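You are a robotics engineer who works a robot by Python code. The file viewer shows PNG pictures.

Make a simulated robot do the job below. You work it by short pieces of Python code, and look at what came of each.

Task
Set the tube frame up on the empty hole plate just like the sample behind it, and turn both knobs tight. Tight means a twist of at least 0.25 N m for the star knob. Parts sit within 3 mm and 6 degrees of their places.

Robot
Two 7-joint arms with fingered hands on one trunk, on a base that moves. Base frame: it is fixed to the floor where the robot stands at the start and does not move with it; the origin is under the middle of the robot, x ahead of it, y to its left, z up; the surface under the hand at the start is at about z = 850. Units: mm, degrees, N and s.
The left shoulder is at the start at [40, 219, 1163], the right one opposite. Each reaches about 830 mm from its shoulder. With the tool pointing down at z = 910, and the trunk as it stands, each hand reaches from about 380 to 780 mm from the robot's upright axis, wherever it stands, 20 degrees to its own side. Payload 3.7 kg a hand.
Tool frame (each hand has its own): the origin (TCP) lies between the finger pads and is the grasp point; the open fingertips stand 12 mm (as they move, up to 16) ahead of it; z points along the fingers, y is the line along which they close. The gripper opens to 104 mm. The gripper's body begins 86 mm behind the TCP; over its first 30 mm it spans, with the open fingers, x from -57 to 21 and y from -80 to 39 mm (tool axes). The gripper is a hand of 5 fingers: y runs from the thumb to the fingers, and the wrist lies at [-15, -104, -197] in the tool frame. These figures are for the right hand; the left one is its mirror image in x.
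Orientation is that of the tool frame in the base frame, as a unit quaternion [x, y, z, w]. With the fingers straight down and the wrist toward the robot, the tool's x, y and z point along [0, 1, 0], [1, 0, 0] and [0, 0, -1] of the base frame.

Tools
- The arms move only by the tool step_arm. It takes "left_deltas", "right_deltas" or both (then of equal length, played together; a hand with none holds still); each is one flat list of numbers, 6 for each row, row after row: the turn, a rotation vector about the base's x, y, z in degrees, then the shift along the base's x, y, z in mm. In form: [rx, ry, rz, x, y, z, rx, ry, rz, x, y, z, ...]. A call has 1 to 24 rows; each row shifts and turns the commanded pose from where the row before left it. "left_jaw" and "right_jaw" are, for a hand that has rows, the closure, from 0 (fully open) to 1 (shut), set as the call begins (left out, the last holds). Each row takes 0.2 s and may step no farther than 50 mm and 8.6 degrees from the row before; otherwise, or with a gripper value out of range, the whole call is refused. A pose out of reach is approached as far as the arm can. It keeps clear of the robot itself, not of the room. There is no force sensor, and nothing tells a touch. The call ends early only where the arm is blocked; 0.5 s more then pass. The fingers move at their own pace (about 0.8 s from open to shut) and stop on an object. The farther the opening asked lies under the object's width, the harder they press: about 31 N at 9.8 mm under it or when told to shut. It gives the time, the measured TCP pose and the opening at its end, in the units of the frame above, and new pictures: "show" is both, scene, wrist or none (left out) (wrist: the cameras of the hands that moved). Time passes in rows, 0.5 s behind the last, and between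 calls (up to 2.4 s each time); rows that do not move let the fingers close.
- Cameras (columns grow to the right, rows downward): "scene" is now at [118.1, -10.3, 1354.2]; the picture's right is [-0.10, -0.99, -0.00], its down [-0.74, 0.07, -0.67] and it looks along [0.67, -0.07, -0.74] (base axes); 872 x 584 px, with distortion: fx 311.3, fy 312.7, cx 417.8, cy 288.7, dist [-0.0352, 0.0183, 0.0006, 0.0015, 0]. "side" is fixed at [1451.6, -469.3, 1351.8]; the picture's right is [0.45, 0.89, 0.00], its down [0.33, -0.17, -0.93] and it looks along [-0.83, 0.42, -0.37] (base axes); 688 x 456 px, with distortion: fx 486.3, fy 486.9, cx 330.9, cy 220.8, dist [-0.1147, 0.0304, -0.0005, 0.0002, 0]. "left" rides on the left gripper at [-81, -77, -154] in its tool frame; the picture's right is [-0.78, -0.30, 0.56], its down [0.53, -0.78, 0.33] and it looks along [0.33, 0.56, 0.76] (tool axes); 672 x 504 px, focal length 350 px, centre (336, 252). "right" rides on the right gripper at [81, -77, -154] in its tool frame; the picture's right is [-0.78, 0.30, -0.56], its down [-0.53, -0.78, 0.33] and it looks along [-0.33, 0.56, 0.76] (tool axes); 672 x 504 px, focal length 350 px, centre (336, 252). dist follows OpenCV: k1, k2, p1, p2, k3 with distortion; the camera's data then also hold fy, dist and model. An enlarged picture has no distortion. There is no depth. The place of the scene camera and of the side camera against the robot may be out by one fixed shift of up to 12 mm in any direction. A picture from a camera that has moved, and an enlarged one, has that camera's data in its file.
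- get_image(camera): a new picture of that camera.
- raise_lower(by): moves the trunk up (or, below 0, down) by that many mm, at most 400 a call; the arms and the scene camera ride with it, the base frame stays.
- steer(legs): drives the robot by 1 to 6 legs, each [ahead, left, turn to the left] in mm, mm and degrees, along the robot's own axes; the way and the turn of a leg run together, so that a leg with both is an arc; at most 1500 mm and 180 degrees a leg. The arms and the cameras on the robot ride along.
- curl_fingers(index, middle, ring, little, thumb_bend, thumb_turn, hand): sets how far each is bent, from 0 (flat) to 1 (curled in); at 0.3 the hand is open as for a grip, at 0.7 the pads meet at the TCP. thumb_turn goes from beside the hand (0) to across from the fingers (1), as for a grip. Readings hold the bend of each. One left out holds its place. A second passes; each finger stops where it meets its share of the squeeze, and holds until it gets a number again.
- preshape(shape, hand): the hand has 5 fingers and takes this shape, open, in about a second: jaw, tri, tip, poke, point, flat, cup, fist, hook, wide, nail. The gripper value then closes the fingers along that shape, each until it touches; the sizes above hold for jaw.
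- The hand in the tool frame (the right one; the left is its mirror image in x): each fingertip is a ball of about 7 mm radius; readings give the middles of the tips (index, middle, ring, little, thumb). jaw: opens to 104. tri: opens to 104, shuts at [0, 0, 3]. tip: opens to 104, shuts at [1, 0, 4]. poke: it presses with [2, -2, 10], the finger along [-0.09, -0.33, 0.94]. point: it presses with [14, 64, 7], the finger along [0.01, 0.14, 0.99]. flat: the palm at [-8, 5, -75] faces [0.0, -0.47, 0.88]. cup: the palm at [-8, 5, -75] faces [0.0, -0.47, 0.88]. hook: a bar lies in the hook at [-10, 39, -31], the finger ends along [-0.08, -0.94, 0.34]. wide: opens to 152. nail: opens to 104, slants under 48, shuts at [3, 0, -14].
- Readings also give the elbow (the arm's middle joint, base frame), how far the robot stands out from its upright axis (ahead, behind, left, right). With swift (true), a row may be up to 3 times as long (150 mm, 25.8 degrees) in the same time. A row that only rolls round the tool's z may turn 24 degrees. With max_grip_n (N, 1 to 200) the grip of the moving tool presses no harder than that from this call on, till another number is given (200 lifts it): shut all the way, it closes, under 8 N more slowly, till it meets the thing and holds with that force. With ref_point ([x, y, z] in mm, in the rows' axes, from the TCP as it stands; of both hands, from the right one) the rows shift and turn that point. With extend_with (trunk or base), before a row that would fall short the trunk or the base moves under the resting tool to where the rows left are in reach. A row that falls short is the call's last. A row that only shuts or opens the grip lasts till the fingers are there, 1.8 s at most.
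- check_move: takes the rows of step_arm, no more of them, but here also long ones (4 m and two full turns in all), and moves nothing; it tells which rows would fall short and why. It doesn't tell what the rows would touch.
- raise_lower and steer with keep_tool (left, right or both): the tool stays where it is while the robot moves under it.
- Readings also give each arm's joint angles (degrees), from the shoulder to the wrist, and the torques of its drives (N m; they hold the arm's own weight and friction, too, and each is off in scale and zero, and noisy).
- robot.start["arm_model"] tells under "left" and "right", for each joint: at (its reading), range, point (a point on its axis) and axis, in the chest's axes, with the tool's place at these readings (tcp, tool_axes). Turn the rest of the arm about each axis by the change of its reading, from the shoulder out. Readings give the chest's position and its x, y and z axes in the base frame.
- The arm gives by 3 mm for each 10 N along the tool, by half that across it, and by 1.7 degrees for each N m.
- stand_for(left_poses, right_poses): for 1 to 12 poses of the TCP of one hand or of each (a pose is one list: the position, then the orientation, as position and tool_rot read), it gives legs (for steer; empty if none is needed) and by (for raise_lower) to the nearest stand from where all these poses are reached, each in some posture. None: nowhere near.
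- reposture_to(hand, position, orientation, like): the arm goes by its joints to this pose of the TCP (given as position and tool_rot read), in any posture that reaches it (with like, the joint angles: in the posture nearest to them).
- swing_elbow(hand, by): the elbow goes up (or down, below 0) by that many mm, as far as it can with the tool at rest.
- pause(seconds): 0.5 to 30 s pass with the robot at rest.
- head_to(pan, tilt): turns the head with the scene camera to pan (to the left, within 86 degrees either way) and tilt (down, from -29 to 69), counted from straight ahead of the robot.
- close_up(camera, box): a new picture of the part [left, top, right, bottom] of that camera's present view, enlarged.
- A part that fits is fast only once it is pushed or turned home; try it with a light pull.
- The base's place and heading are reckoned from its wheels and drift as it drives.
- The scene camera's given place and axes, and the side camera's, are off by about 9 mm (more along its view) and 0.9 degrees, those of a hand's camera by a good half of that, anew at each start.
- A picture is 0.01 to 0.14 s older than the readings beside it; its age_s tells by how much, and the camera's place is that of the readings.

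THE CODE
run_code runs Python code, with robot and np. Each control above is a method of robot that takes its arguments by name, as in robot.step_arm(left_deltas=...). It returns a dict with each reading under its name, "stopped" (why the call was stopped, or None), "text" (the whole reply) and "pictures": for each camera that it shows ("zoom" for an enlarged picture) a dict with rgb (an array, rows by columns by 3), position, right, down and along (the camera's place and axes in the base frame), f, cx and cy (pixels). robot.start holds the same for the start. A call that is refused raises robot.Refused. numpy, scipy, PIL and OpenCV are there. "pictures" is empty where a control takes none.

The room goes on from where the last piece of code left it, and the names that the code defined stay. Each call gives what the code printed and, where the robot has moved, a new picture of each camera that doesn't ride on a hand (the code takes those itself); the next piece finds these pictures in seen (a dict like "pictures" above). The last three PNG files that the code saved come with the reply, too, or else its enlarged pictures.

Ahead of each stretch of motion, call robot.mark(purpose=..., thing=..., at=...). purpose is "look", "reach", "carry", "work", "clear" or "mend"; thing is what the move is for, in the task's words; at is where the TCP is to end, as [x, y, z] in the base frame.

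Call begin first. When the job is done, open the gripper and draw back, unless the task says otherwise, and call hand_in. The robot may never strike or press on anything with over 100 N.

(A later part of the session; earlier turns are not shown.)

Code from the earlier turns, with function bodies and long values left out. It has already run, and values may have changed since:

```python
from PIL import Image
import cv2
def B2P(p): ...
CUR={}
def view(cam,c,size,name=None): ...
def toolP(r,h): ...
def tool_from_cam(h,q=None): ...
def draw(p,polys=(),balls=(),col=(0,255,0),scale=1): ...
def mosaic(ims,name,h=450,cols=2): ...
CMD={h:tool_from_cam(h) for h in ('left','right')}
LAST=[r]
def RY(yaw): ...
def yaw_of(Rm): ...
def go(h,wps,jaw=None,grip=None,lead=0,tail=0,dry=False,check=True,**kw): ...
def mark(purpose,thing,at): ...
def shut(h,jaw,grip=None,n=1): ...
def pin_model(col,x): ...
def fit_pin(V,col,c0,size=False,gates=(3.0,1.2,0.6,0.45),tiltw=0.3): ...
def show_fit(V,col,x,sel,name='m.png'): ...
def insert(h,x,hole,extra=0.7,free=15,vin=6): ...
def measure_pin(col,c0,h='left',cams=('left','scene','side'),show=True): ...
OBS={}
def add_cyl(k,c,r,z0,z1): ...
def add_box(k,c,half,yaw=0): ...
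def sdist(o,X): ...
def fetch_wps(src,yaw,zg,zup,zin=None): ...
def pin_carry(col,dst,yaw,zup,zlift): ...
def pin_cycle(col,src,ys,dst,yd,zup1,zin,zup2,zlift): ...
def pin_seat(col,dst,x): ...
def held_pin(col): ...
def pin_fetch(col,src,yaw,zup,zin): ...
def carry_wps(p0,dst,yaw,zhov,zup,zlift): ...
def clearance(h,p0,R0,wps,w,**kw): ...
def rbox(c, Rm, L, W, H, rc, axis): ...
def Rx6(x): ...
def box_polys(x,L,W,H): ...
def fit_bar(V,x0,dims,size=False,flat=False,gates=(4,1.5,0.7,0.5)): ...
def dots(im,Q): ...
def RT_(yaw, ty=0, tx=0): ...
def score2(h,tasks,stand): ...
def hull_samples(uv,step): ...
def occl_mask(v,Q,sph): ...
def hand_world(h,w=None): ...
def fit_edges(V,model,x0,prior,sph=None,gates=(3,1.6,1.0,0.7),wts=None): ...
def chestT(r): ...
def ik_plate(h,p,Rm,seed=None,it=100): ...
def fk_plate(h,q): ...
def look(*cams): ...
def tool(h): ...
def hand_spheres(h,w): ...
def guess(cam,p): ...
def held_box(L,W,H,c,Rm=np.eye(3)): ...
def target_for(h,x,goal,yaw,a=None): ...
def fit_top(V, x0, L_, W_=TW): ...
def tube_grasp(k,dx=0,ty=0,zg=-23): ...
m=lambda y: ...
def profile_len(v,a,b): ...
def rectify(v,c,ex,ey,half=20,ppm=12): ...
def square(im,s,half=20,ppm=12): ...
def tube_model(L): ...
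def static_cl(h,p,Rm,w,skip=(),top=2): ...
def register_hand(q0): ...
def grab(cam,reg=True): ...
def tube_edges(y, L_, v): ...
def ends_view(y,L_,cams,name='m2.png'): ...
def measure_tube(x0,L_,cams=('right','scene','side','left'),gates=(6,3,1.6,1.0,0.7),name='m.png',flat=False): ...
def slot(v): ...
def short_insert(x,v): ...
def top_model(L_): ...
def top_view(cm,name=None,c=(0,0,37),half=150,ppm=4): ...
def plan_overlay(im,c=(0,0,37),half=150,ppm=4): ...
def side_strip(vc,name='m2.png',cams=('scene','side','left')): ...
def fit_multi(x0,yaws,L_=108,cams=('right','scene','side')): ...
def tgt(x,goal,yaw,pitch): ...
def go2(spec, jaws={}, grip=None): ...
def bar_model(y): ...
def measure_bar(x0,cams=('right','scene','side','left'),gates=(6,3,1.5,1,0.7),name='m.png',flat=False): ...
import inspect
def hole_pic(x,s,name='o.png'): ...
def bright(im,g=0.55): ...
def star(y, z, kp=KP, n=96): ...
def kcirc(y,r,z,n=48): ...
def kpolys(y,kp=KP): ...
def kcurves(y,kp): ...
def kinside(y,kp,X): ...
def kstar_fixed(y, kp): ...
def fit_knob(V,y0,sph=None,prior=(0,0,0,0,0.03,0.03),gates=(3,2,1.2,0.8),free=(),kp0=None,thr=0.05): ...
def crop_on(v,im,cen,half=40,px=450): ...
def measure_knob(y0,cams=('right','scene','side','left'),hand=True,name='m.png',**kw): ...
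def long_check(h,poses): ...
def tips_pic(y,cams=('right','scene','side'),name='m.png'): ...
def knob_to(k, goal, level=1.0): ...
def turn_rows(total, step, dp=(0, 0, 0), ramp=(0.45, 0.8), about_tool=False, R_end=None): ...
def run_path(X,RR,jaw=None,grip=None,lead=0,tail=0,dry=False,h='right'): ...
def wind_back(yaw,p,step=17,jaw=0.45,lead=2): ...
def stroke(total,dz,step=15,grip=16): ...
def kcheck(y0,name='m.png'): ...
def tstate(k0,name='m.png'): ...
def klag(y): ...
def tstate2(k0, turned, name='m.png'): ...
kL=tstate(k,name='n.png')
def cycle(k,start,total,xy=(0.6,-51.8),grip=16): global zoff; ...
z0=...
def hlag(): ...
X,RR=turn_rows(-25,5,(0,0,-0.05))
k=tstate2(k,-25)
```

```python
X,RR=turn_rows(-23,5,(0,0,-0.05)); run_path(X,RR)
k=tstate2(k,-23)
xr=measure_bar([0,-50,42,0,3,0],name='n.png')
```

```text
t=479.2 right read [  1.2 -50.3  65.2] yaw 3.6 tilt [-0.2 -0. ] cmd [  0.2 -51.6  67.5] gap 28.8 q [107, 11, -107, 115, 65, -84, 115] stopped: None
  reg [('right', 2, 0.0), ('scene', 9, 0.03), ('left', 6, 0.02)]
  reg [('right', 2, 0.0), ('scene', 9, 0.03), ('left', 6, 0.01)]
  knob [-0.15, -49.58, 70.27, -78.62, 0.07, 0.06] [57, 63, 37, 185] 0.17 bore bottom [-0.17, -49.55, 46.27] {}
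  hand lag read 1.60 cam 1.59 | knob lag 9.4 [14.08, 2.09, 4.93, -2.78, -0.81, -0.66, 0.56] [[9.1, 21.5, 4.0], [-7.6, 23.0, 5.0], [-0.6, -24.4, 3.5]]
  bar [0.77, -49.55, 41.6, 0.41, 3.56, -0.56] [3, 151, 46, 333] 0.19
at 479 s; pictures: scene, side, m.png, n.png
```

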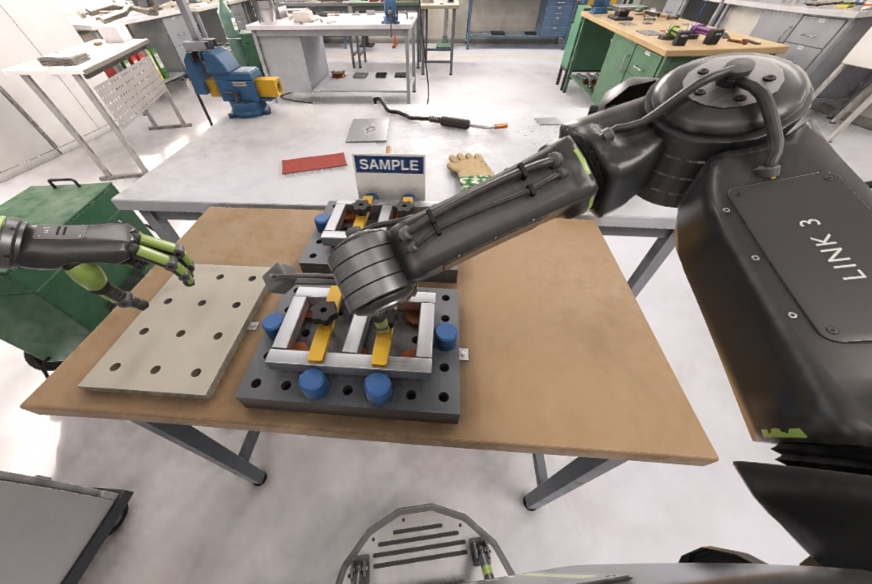

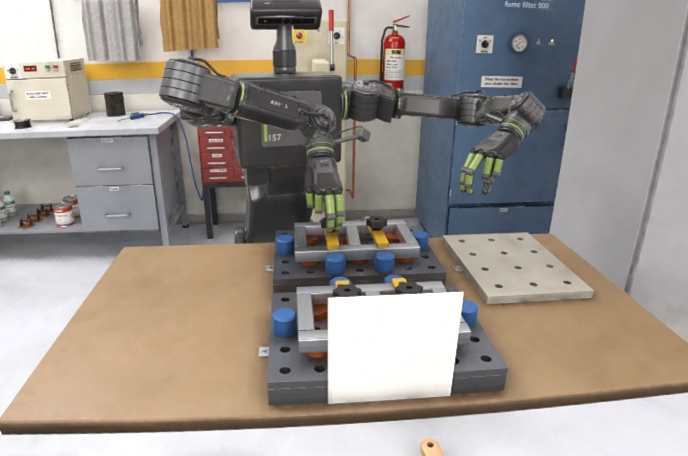

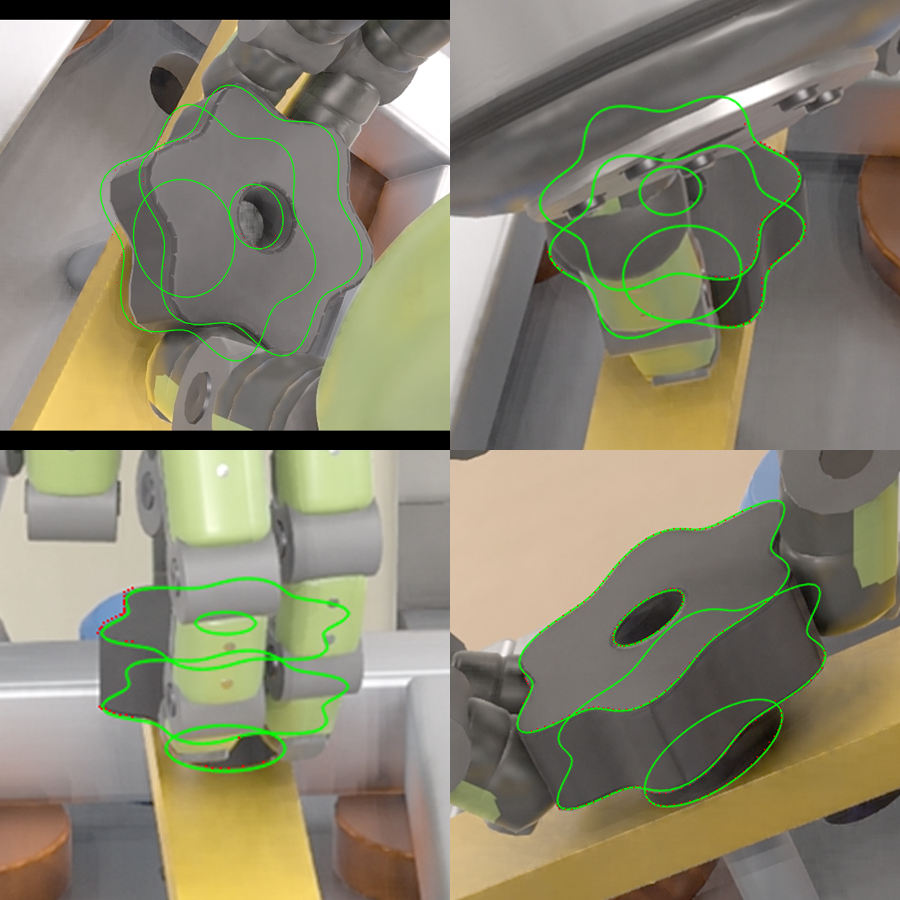

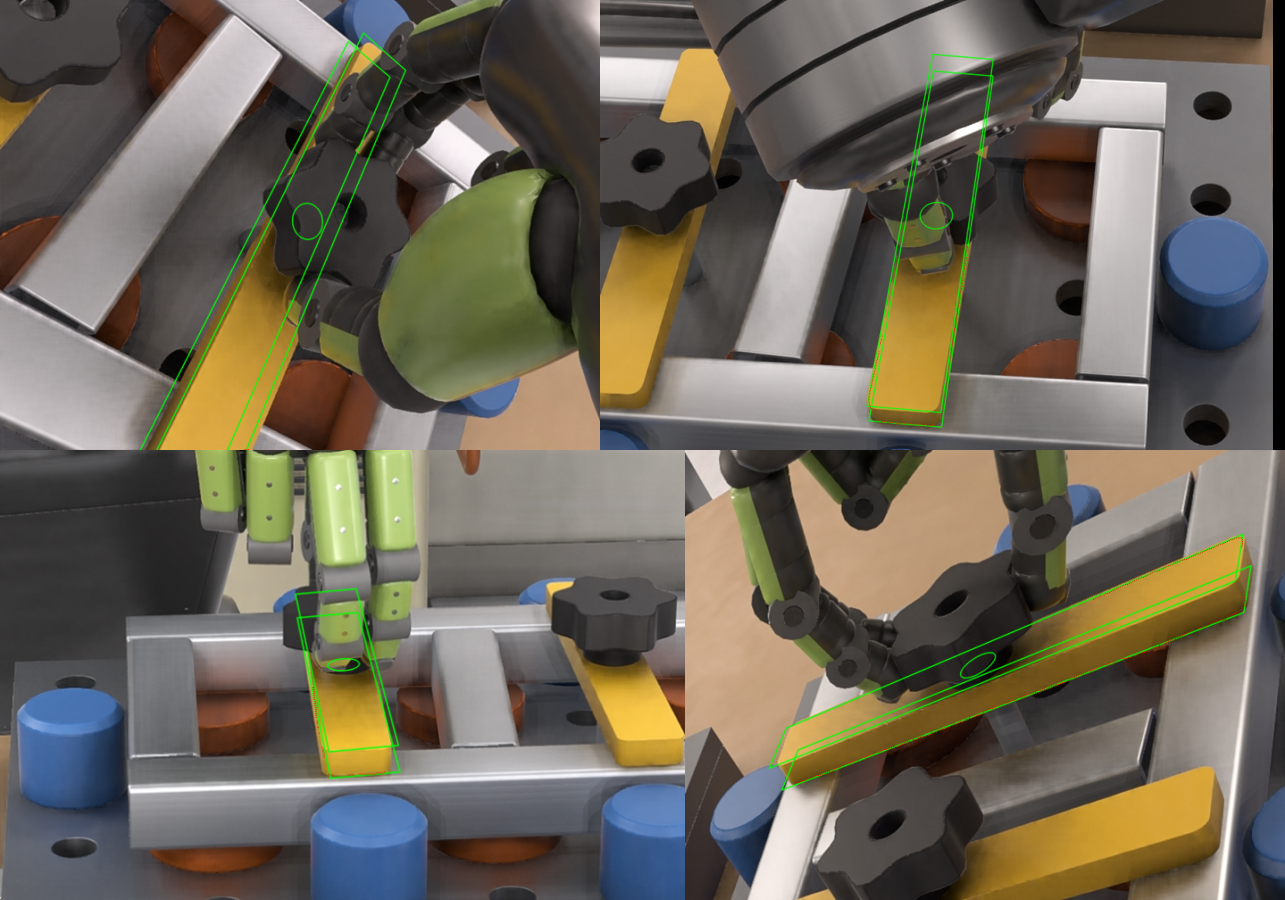

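```python
pend=np.array([40,-330,170.])
mark('clear','second star knob',pend)
y0=yaw_of(toolP(LAST[0],'right')[1]); t7=LAST[0]['right_joint torques'][6]
shut('right',0.45)
y1=yaw_of(toolP(LAST[0],'right')[1]); print('spring back %.2f deg -> %.2f N m; j7'%(y0-y1,(y0-y1)/1.7),t7,LAST[0]['right_joint torques'][6])
kR=tstate(k,name=None)
OBS['knobR']=('c',np.array([0,-50.]),22.6,47,70.8); OBS.pop('knobF',None)
c,Rm=CMD['right']
wps=[(c+[0,0,60],None,22),(pend,RY(30))]
print(clearance('right',c+[0,1,-2],Rm,wps,35,skip=('studR','studL'),top=3))
go('right',wps,dry=True)
```

```text
t=480.7 right read [  3.  -51.6  65.5] yaw 2.8 tilt [-0.3 -0.1] cmd [  0.2 -51.6  67.5] gap 57.5 q [107, 11, -108, 115, 65, -85, 116] stopped: None
  tips [[9.3, 36.2, 3.6], [-8.8, 35.8, 3.9], [-25.1, -6.7, -56.3], [-37.0, -9.0, -62.1], [0.0, -36.7, 2.3]]
spring back 0.83 deg -> 0.49 N m; j7 0.56 0.11
  reg [('right', 3, 0.04), ('scene', 9, 0.03), ('left', 6, 0.03)]
  knob [-0.18, -49.78, 70.36, -77.66, -0.05, -0.14] [126, 61, 36, 228] 0.23 bore bottom [-0.12, -49.8, 46.36] {}
  hand lag read 0.77 cam 0.67 | knob lag 10.3 [15.12, 0.93, 5.15, -1.56, -0.67, -0.42, 0.11] [[9.3, 36.2, 3.6], [-8.8, 35.8, 3.9], [0.0, -36.7, 2.3]]
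[(3.7, 'knobR', [1.0, -51.0, 66.0]), (6.7, 'barR', [1.0, -51.0, 66.0]), (22.8, 'far tube', [1.0, -51.0, 66.0])]
11 rows every row is in reach
right fingertips at the last pose, as now bent (base frame): [[548.0, -280.0, 1057.0], [550.0, -297.0, 1057.0], [510.0, -319.0, 1117.0], [510.0, -331.0, 1123.0], [477.0, -299.0, 1058.0]]
at 481 s; pictures: scene, side, 1892_zoom.png, 1893_zoom.png, 1894_zoom.png
```

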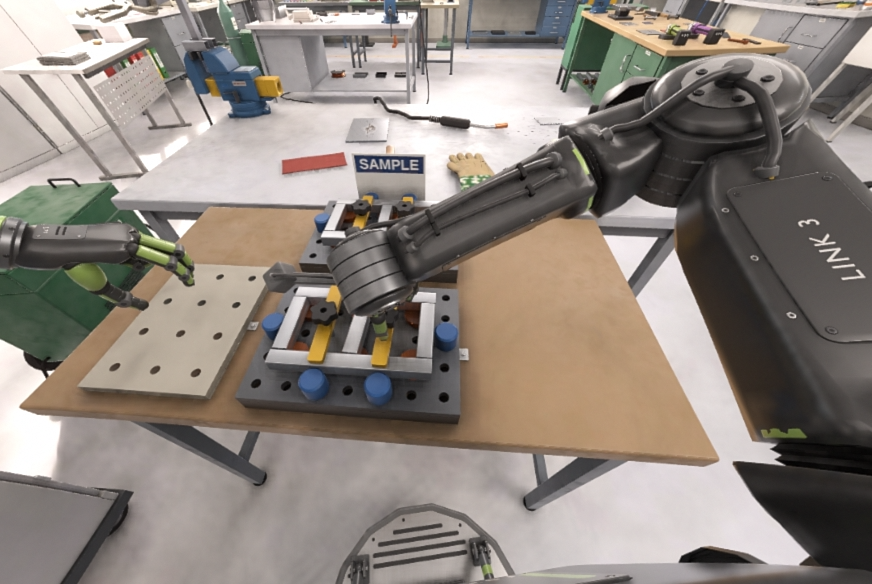

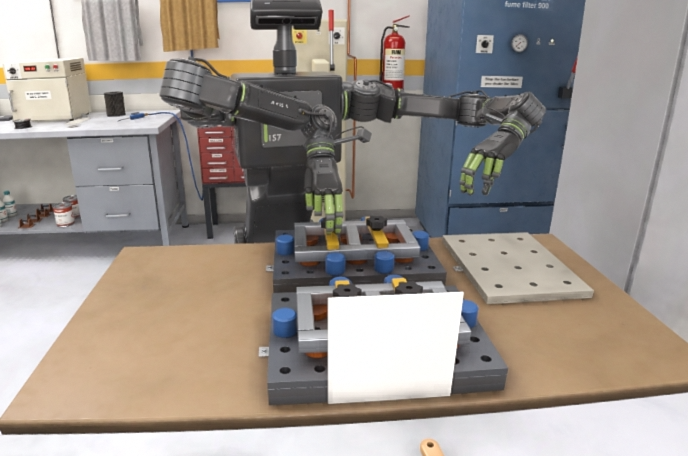

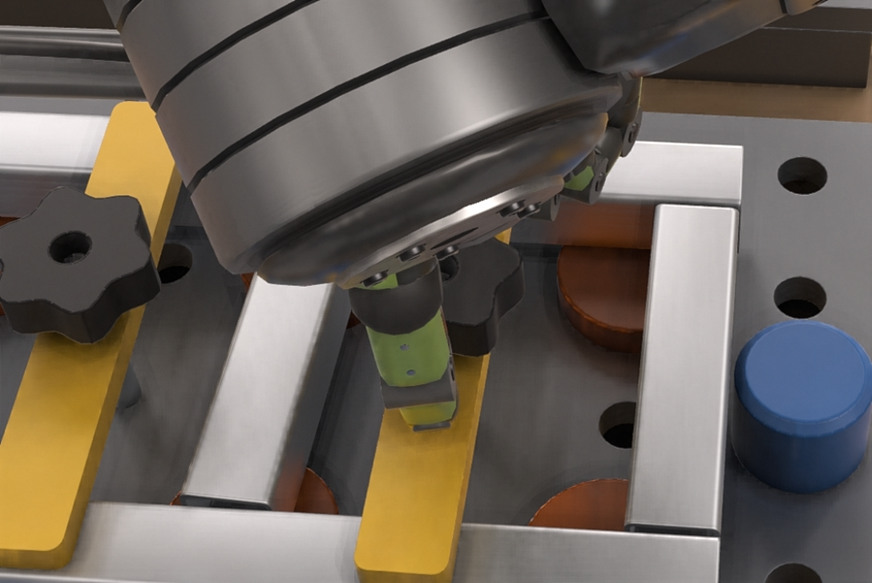

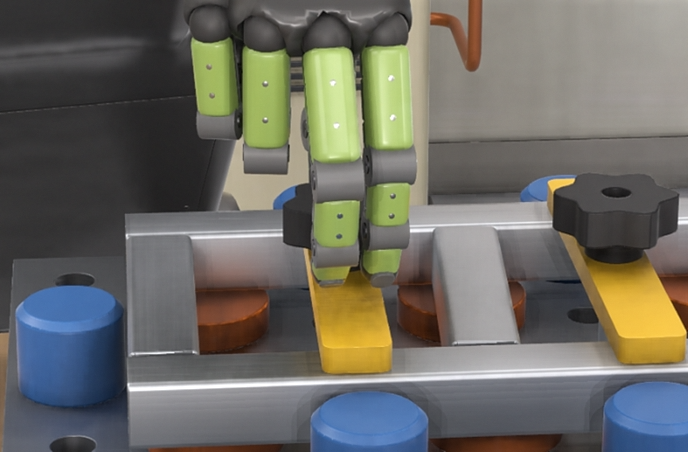

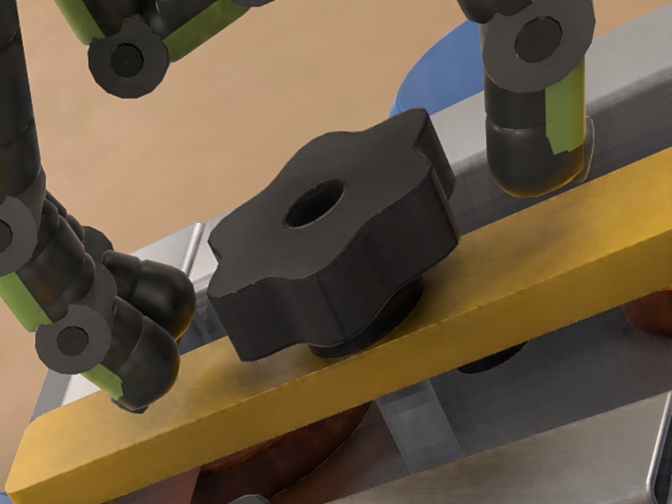

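```python
pend=np.array([-10,-270,175.]); mark('clear','second star knob',pend)
wps=[(c+[-1,0,60],None,22),(pend,RY(75))]
go('right',wps)
look('right','scene','side','left')
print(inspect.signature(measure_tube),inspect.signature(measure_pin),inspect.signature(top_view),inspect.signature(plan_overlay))
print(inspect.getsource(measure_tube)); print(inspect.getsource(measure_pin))
for k_ in ('far tube','near tube','left short','mid short','right short'): print(k_,OBS[k_])
v=view('scene',(150,0,20),620); Image.fromarray(np.asarray(v['rgb']).astype(np.uint8)).save('n.png')
Image.fromarray(np.asarray(CUR['right']['rgb']).astype(np.uint8)).save('o.png')
```

```text
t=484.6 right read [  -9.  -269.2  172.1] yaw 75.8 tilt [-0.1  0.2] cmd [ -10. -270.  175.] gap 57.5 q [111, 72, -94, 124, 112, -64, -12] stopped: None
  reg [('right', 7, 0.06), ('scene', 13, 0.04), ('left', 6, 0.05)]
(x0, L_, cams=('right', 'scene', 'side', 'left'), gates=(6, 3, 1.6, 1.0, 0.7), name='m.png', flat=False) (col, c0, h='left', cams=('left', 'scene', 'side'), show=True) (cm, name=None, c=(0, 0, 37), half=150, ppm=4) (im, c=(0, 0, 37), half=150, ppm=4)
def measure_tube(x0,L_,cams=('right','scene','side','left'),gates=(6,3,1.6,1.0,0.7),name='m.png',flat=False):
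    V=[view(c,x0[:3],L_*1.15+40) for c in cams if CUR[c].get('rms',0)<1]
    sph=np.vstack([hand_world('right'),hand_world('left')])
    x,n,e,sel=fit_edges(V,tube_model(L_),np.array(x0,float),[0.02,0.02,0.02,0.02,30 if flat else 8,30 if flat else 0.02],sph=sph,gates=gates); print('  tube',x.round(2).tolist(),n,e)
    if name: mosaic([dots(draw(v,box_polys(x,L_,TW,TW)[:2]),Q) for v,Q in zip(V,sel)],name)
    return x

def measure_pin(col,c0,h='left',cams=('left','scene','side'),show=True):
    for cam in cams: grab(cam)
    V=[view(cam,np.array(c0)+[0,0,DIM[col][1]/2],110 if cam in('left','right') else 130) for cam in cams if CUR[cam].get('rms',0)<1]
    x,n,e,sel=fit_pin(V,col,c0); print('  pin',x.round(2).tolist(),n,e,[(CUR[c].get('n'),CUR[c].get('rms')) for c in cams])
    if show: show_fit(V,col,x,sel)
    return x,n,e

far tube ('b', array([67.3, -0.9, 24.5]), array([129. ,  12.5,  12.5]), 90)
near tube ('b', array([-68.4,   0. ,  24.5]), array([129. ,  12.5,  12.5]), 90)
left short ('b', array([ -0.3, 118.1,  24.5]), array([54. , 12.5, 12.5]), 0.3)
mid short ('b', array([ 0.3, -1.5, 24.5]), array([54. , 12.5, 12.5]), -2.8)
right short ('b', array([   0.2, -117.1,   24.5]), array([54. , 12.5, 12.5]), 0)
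at 485 s; pictures: scene, side, n.png, o.png
```

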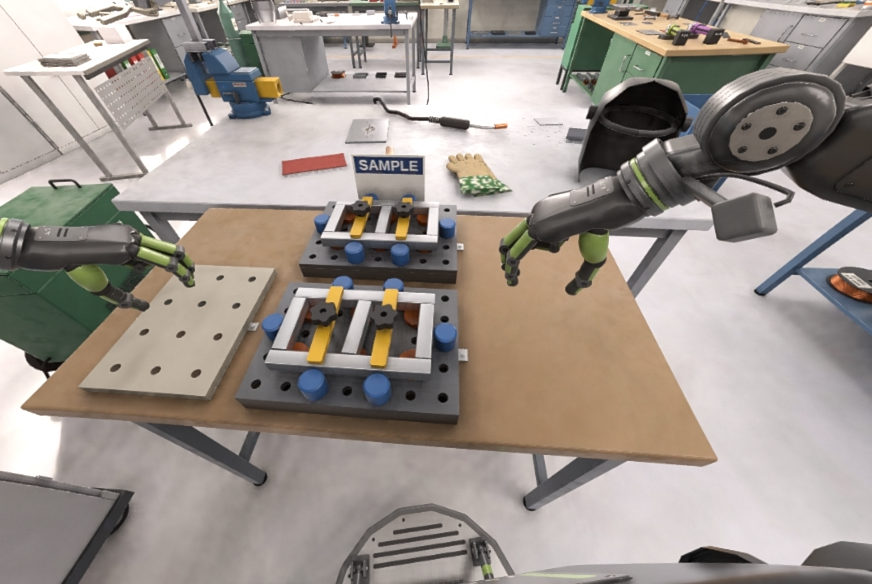

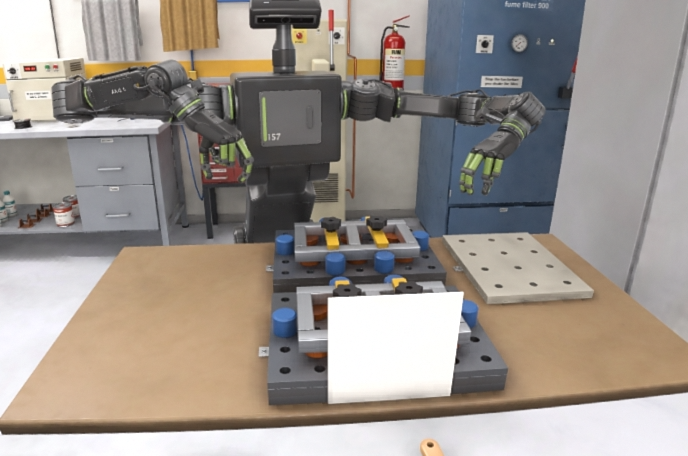

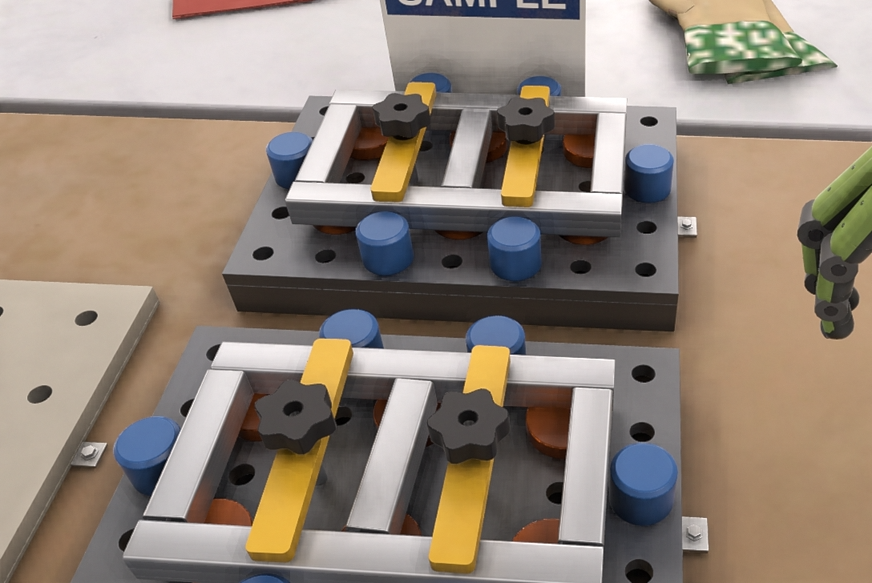

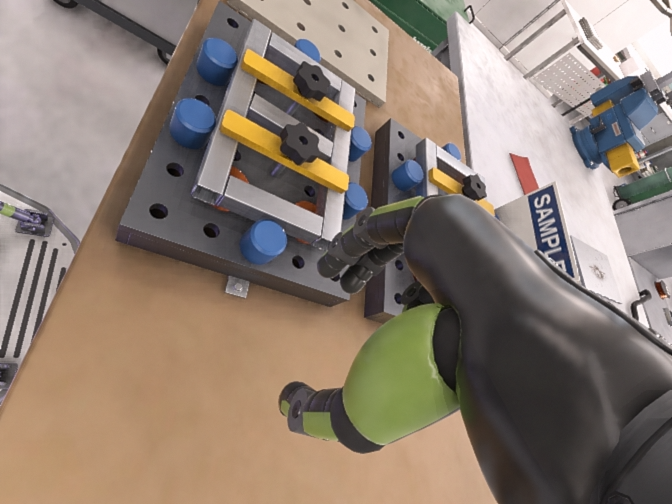

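```python
ims=[]
for cu in (0,305):
    v=view('scene',(cu,0,37),400 if cu==0 else 380)
    im=rectify(v,(cu,0,37),(0,-1,0),(1,0,0),half=180,ppm=3.5).copy(); o=180*3.5
    P=lambda u,v_:(int(round((o-v_*3.5)*16)),int(round((o-u*3.5)*16)))
    for (u,v_,hu,hv) in ((67.2,0,12.5,129.7),(-67.2,0,12.5,129.7),(0,0,54.2,12.5),(0,117.2,54.2,12.5),(0,-117.2,54.2,12.5)):
        cv2.rectangle(im,P(u-hu,v_-hv),P(u+hu,v_+hv),(0,200,0),1,cv2.LINE_AA,4)
    ims.append(im[int(o-130*3.5):int(o+130*3.5)])
Image.fromarray(ims[0]).save('n.png'); Image.fromarray(ims[1]).save('o.png')
for nm,L_ in (('far tube',259),('near tube',259),('left short',108),('mid short',108),('right short',108)):
    o_=OBS[nm]; print(nm,end='')
    try: measure_tube([*o_[1],o_[3],0,0],L_,gates=(2.5,1.6,1.0,0.7),name='m.png' if nm=='mid short' else None,flat=True)
    except Exception as e: print(' err',e)
for s,kk in ((50,kL),(-50,kR)):
    measure_bar([0,s,41.7,0.5,3,0],name=None); measure_knob(kk,hand=False,name=None,gates=(2,1.2,0.8))
```

```text
far tube  tube [67.28, -0.81, 24.45, 90.33, 0.0, -0.0] [74, 147, 149, 91] 0.28
near tube  tube [-68.25, 0.38, 24.33, 90.26, 0.0, 0.0] [125, 193, 108, 123] 0.25
left short  tube [0.5, 117.88, 24.58, 0.51, 0.0, -0.0] [148, 68, 44, 135] 0.18
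mid short  tube [0.46, -1.22, 24.29, -3.04, 0.0, -0.0] [109, 114, 38, 88] 0.26
right short  tube [0.97, -116.83, 23.81, -0.26, -0.0, -0.0] [144, 91, 39, 83] 0.17
  bar [-0.11, 50.44, 41.78, 1.16, 3.77, -0.23] [198, 200, 47, 344] 0.17
  knob [-0.1, 50.16, 70.6, 22.95, -0.06, -0.59] [202, 195, 240, 217] 0.22 bore bottom [0.15, 50.14, 46.6] {}
  bar [0.8, -50.06, 41.16, 0.06, 3.36, -0.39] [218, 193, 42, 331] 0.2
  knob [0.09, -49.93, 70.67, -78.98, 0.01, -0.51] [216, 209, 232, 151] 0.23 bore bottom [0.3, -49.93, 46.67] {}
at 485 s; pictures: n.png, o.png, m.png
```

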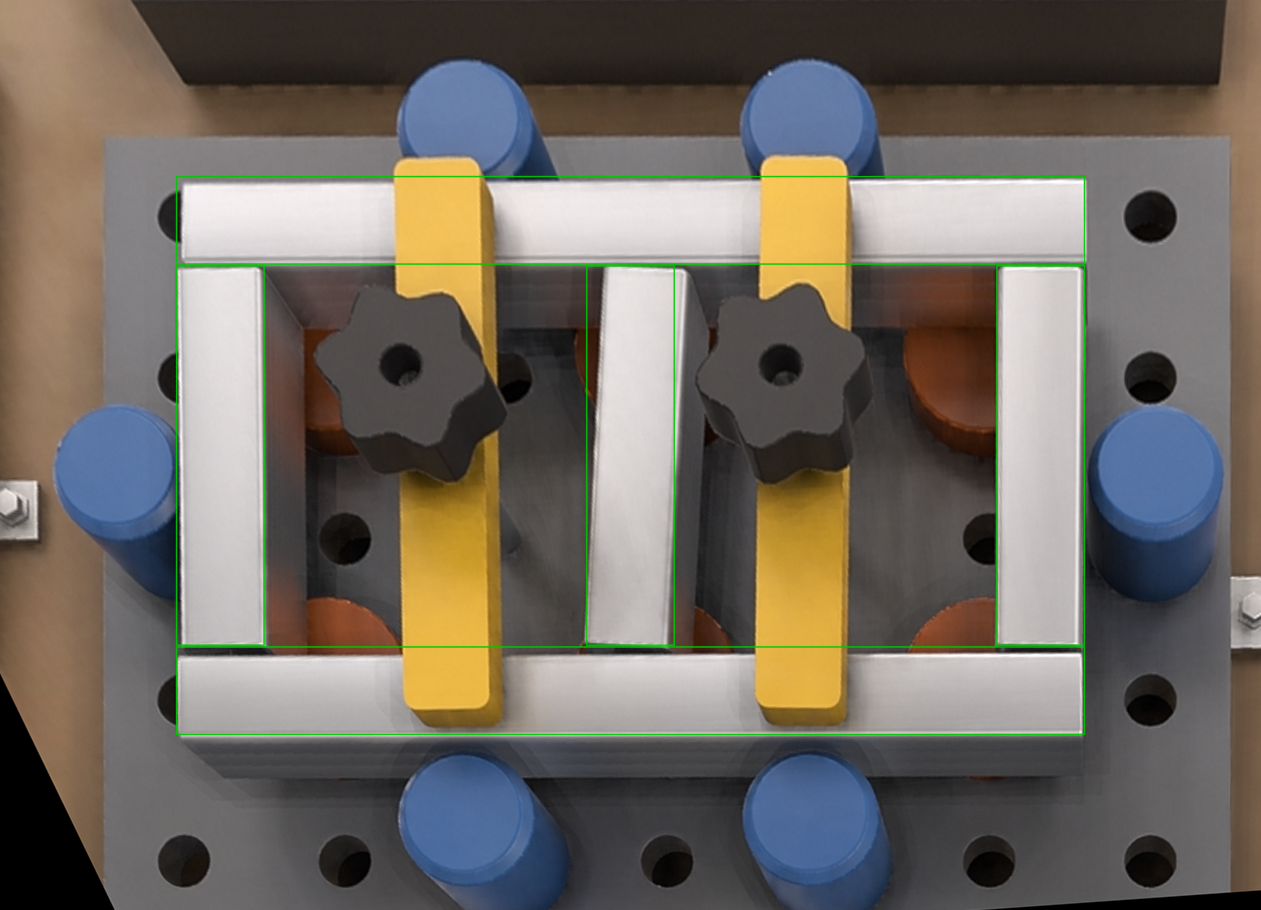

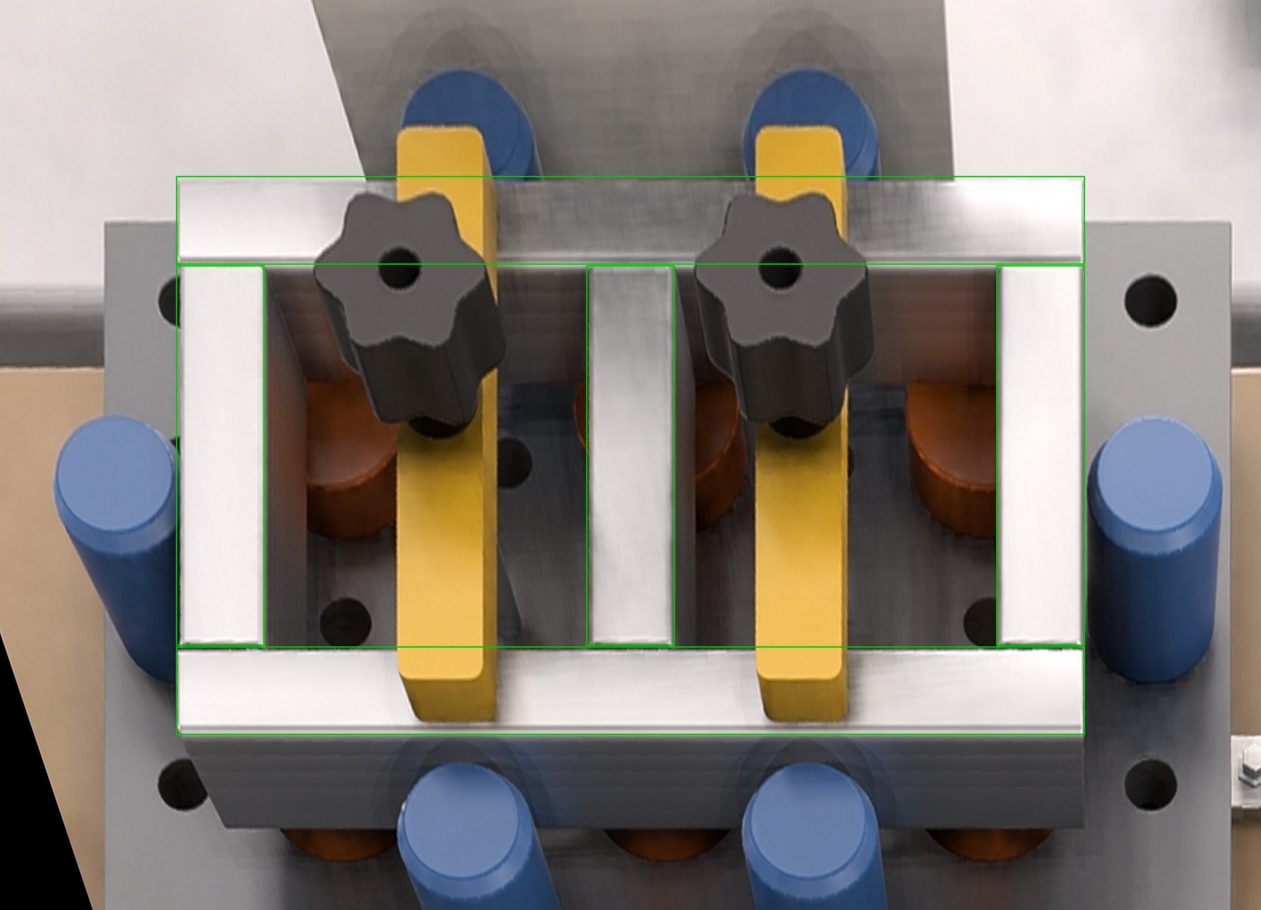

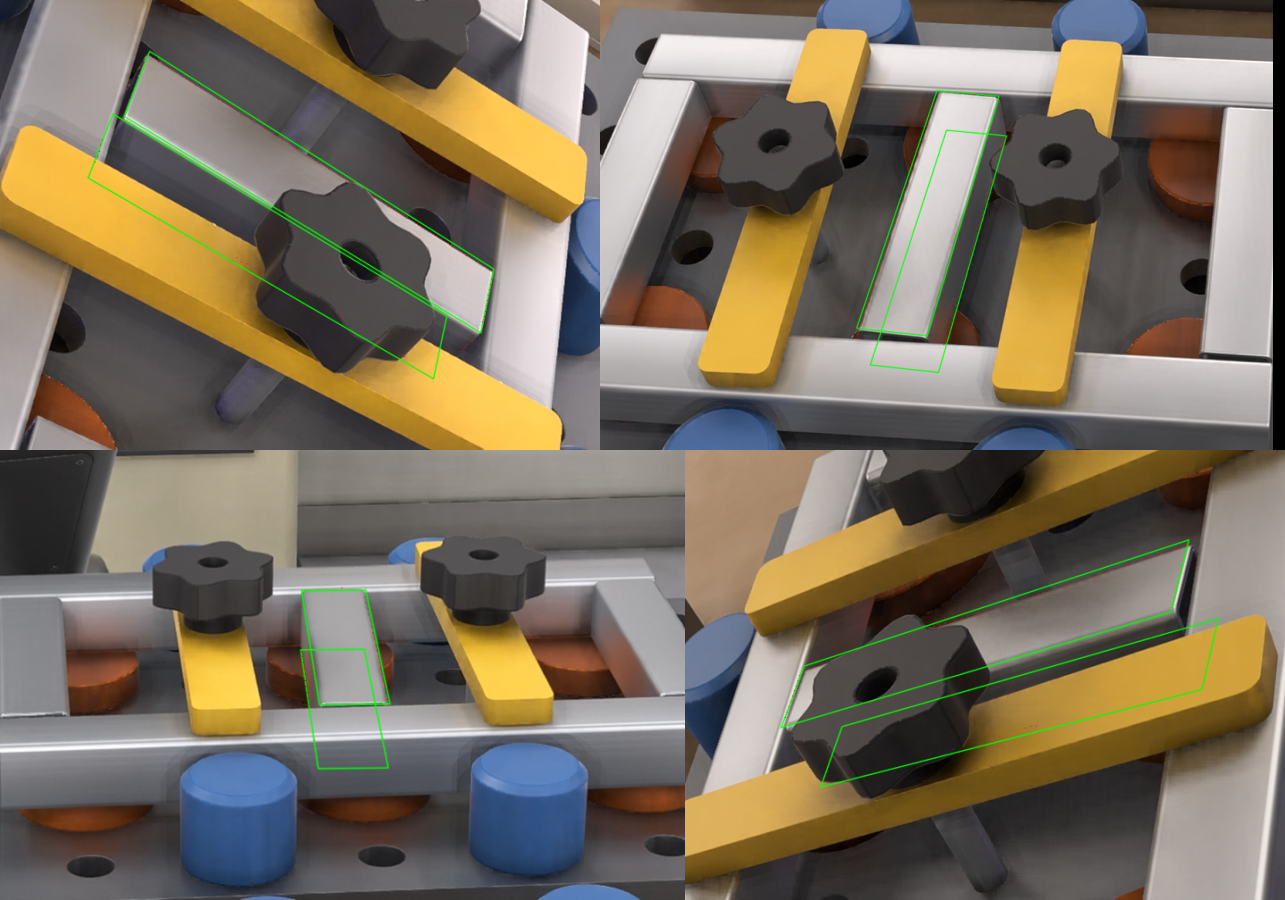

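```python
mark('reach','middle cross tube',(56,-92,34))
r=robot.preshape(shape='point',hand='right'); LAST[0]=r
print(r['right_fingertips'],r['right_bend'])
look('right','scene','side')
pr,Rr=toolP(LAST[0],'right'); T=np.array(r['right_fingertips']); ims=[]
for c_ in ('right','scene','side'):
    cen=pr+Rr@[0,20,-25]
    v=view(c_,cen,190); ims.append(crop_on(v,draw({**v,'rgb':bright(v['rgb'],0.7)},[],[(pr+Rr@t,7) for t in T]),cen,half=85,px=600))
mosaic(ims,'m.png',cols=3,h=600)
```

```text
[[13.7, 65.4, -0.3], [-9.7, -7.2, -55.5], [-24.7, -10.5, -56.8], [-37.8, -10.9, -59.7], [19.5, 32.6, -26.7]] [0.28, 0.99, 0.96, 0.95, 1.0, 0.59]
  reg [('right', 6, 0.07), ('scene', 13, 0.03)]
at 486 s; pictures: scene, side, m.png
```

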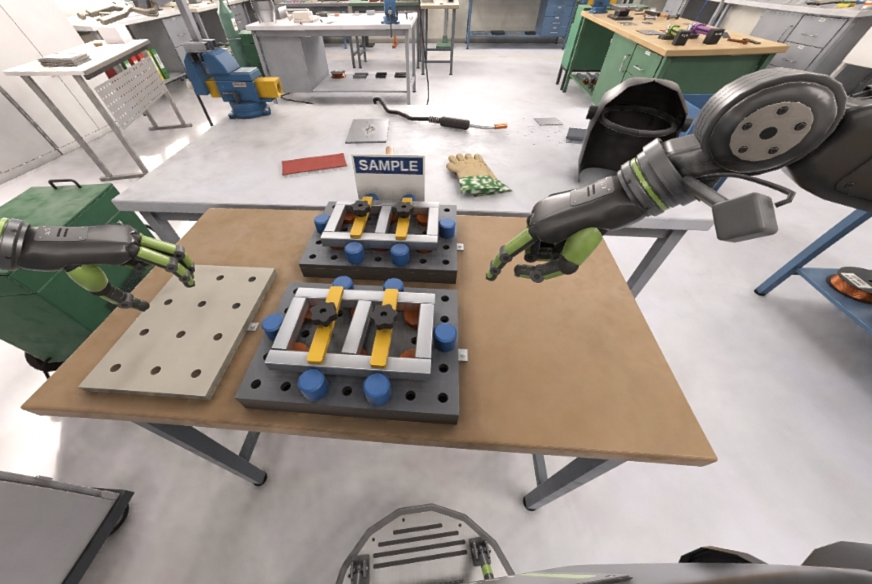

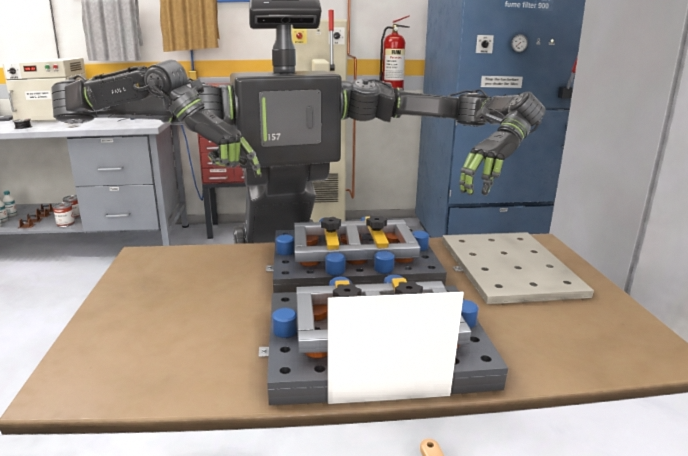

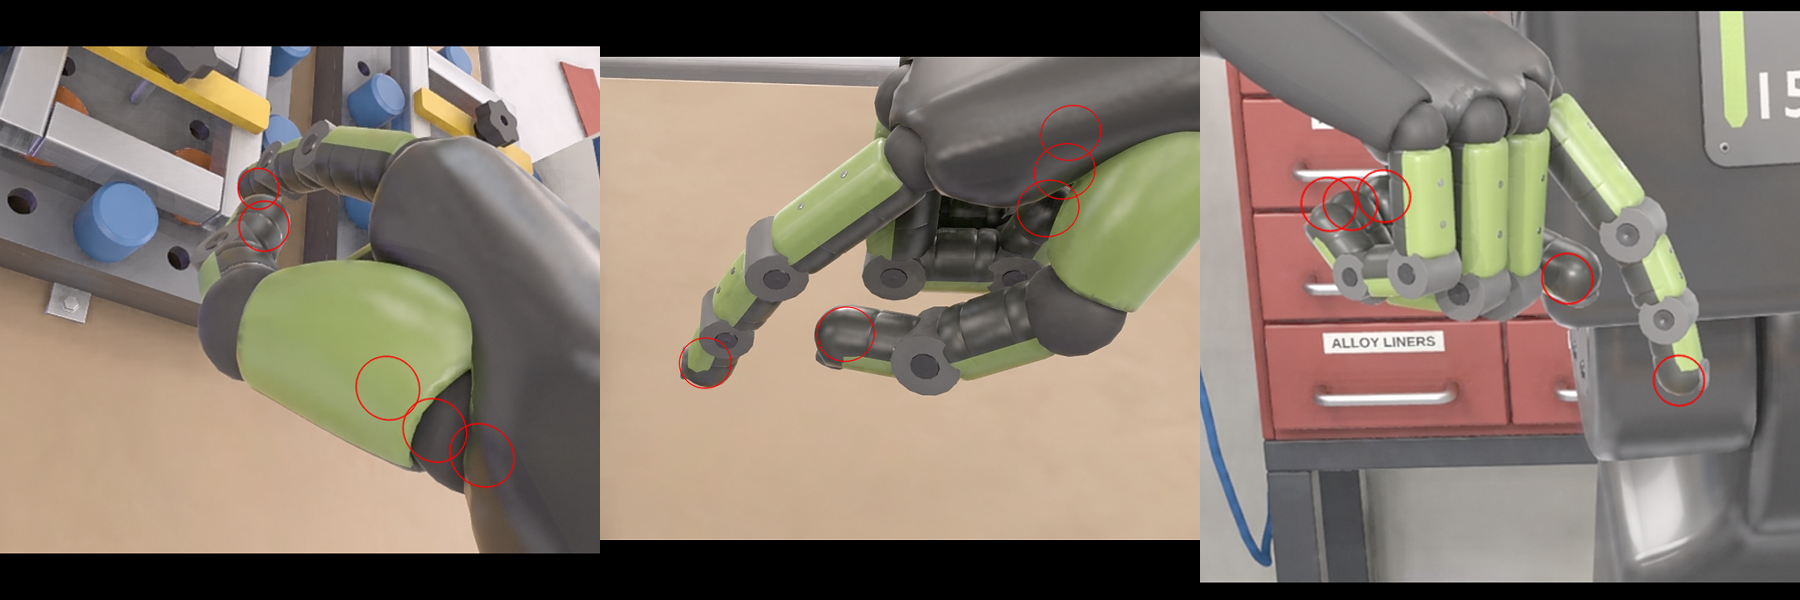

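```python
_hs=hand_spheres
def point_spheres(h,w):
    if h!='right': return _hs(h,w)
    S_=[]
    def chain(pts):
        for a,b in zip(pts[:-1],pts[1:]):
            for f in np.linspace(0,1,4): S_.append(np.array(a)*(1-f)+np.array(b)*f)
    chain([(13.7,65.4,-0.3,7.8),(13.5,62,-18,9),(13,54,-43,9.5),(11,30,-78,10)])
    chain([(19.5,32.6,-26.7,8.5),(17,8,-22,10),(12,-33,-42,12),(0,-46,-80,17)])
    chain([(-10,28,-78,9),(-10,26,-31,9.5),(-10,0,-35,8.5)])
    chain([(-30,25,-78,9),(-31,24.5,-33,9),(-28,0,-38,8)]); chain([(-47,22,-78,9),(-47,15,-43,9),(-40,-5,-46,8)])
    chain([(5,10,-95,22),(-40,10,-95,22)]); chain([(-15,0,-100,35),(-15,-104,-197,45)]); S_.append((81,-77,-160,28))
    return np.array(S_,float)
hand_spheres=point_spheres
OBS['mid short']=('b',np.array([0.4,-2.0,24.5]),np.array([54,12.5,12.5]),-2.8)
tipP=np.array([13.7,65.4,-0.3])
for tx in (0,6,10,14):
    Rp=RT_(90,0,tx); p=np.array([41,-26.2,33])-Rp@tipP
    print(tx,p.round(1),np.round(Rp@[0,0,1],2),static_cl('right',p,Rp,0,top=5))
Rp=RT_(90,0,10); pp=np.array([41,-26.2,33])-Rp@tipP
c,Rm=CMD['right']; off=np.array([-1.0,-1.2,2.5])
wps=[(pp+off+[0,-10,75],Rp),(pp+off+[0,0,45],Rp,20),(pp+off+[0,0,17],Rp,10)]
print(clearance('right',c,Rm,[(w[0]-off,*w[1:]) for w in wps],0,top=4))
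go('right',wps+[(pp+off,Rp,5)],dry=True)
```

```text
0 [ 54.7 -91.6  32.7] [ 0.  0. -1.] [(0.4, 'barR'), (1.9, 'mid short'), (5.2, 'knobR'), (5.7, 'far tube'), (13.8, ('p', 50, 0))]
6 [ 54.7 -91.3  39.5] [-0.  -0.1 -1. ] [(1.9, 'mid short'), (2.2, 'barR'), (4.6, 'knobR'), (5.7, 'far tube'), (13.8, ('p', 50, 0))]
10 [ 54.7 -90.7  44.1] [-0.  -0.2 -1. ] [(1.8, 'mid short'), (3.2, 'barR'), (4.3, 'knobR'), (5.7, 'far tube'), (13.8, ('p', 50, 0))]
14 [ 54.7 -89.7  48.5] [-0.  -0.2 -1. ] [(1.4, 'mid short'), (4.1, 'barR'), (4.1, 'knobR'), (5.7, 'far tube'), (13.8, ('p', 50, 0))]
[(4.6, 'barR', [56.0, -91.0, 61.0]), (8.4, 'mid short', [56.0, -91.0, 61.0]), (9.1, 'knobR', [56.0, -91.0, 61.0]), (10.5, 'far tube', [56.0, -91.0, 61.0])]
15 rows every row is in reach
right fingertips at the last pose, as now bent (base frame): [[628.0, -14.0, 927.0], [627.0, -80.0, 993.0], [640.0, -89.0, 995.0], [652.0, -93.0, 998.0], [613.0, -37.0, 958.0]]
at 486 s; pictures: scene, side
```

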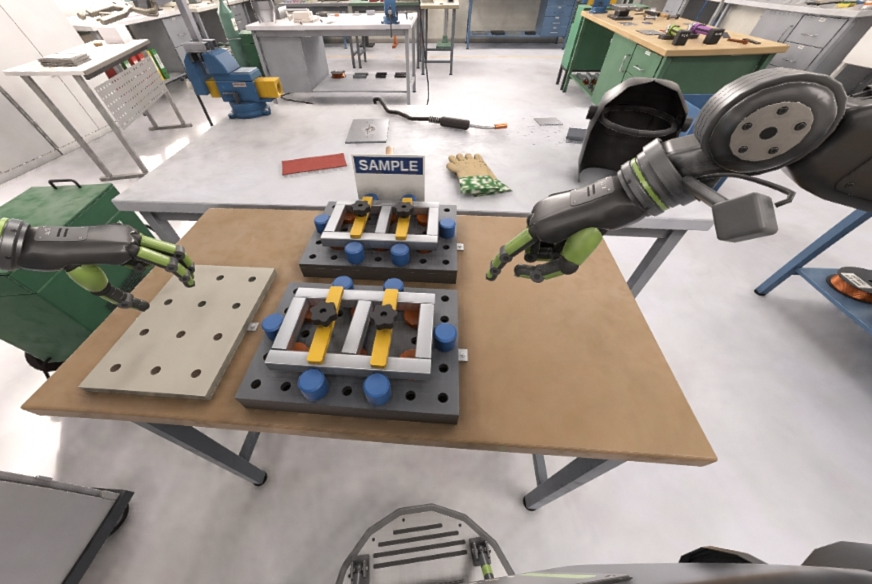

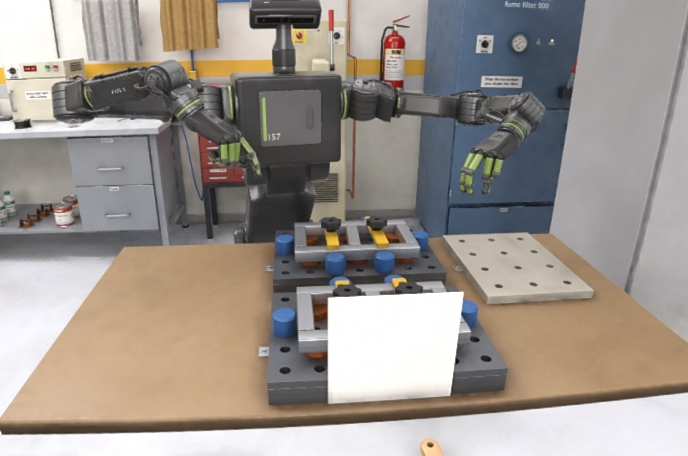

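```python
Rp=RT_(97,0,10); pp=np.array([41,-26.2,33])-Rp@tipP; print(static_cl('right',pp,Rp,0,top=5))
mark('reach','middle cross tube',pp)
wps=[(pp+off+[0,-10,75],Rp),(pp+off+[0,0,45],Rp,20),(pp+off+[0,0,16],Rp,10)]
go('right',wps,v1=3)
look('right','scene','side','left'); tool('right')
pr,Rr=toolP(LAST[0],'right'); T=np.array(LAST[0]['right_fingertips']); ti=pr+Rr@T[0]; print(ti)
def tip_pic(ti,name='m.png',tube=None):
    ims=[]; o_=OBS['mid short']; xt=tube if tube is not None else np.array([*o_[1],o_[3],0,0])
    for c_ in ('right','scene','side','left'):
        v=view(c_,ti,70); ims.append(crop_on(v,draw({**v,'rgb':bright(v['rgb'],0.8)},box_polys(xt,108,25,25)[:2],[(ti,7)]),ti,half=28,px=500))
    mosaic(ims,name,h=500)
tip_pic(ti)
```

```text
[(1.8, 'mid short'), (3.2, 'barR'), (5.7, 'far tube'), (7.8, 'knobR'), (13.8, ('p', 50, 0))]
t=488.8 right read [ 61.1 -90.2  60. ] yaw 97.7 tilt [  1.1 -10. ] cmd [ 61.5 -89.7  62.6] gap 96.1 q [98, 28, -100, 90, 109, -59, -29] stopped: None
  reg [('right', 7, 0.06), ('scene', 11, 0.03), ('left', 6, 0.07)]
  tool cam [ 61.5 -86.9  59.4] yaw 97.62 [ 1.2 -9.7] cam-read [ 0.4  3.2 -0.6] cam-cmd [ 0.1  2.8 -3.2]
[ 39.3 -32.1  49.5]
at 489 s; pictures: scene, side, m.png
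```

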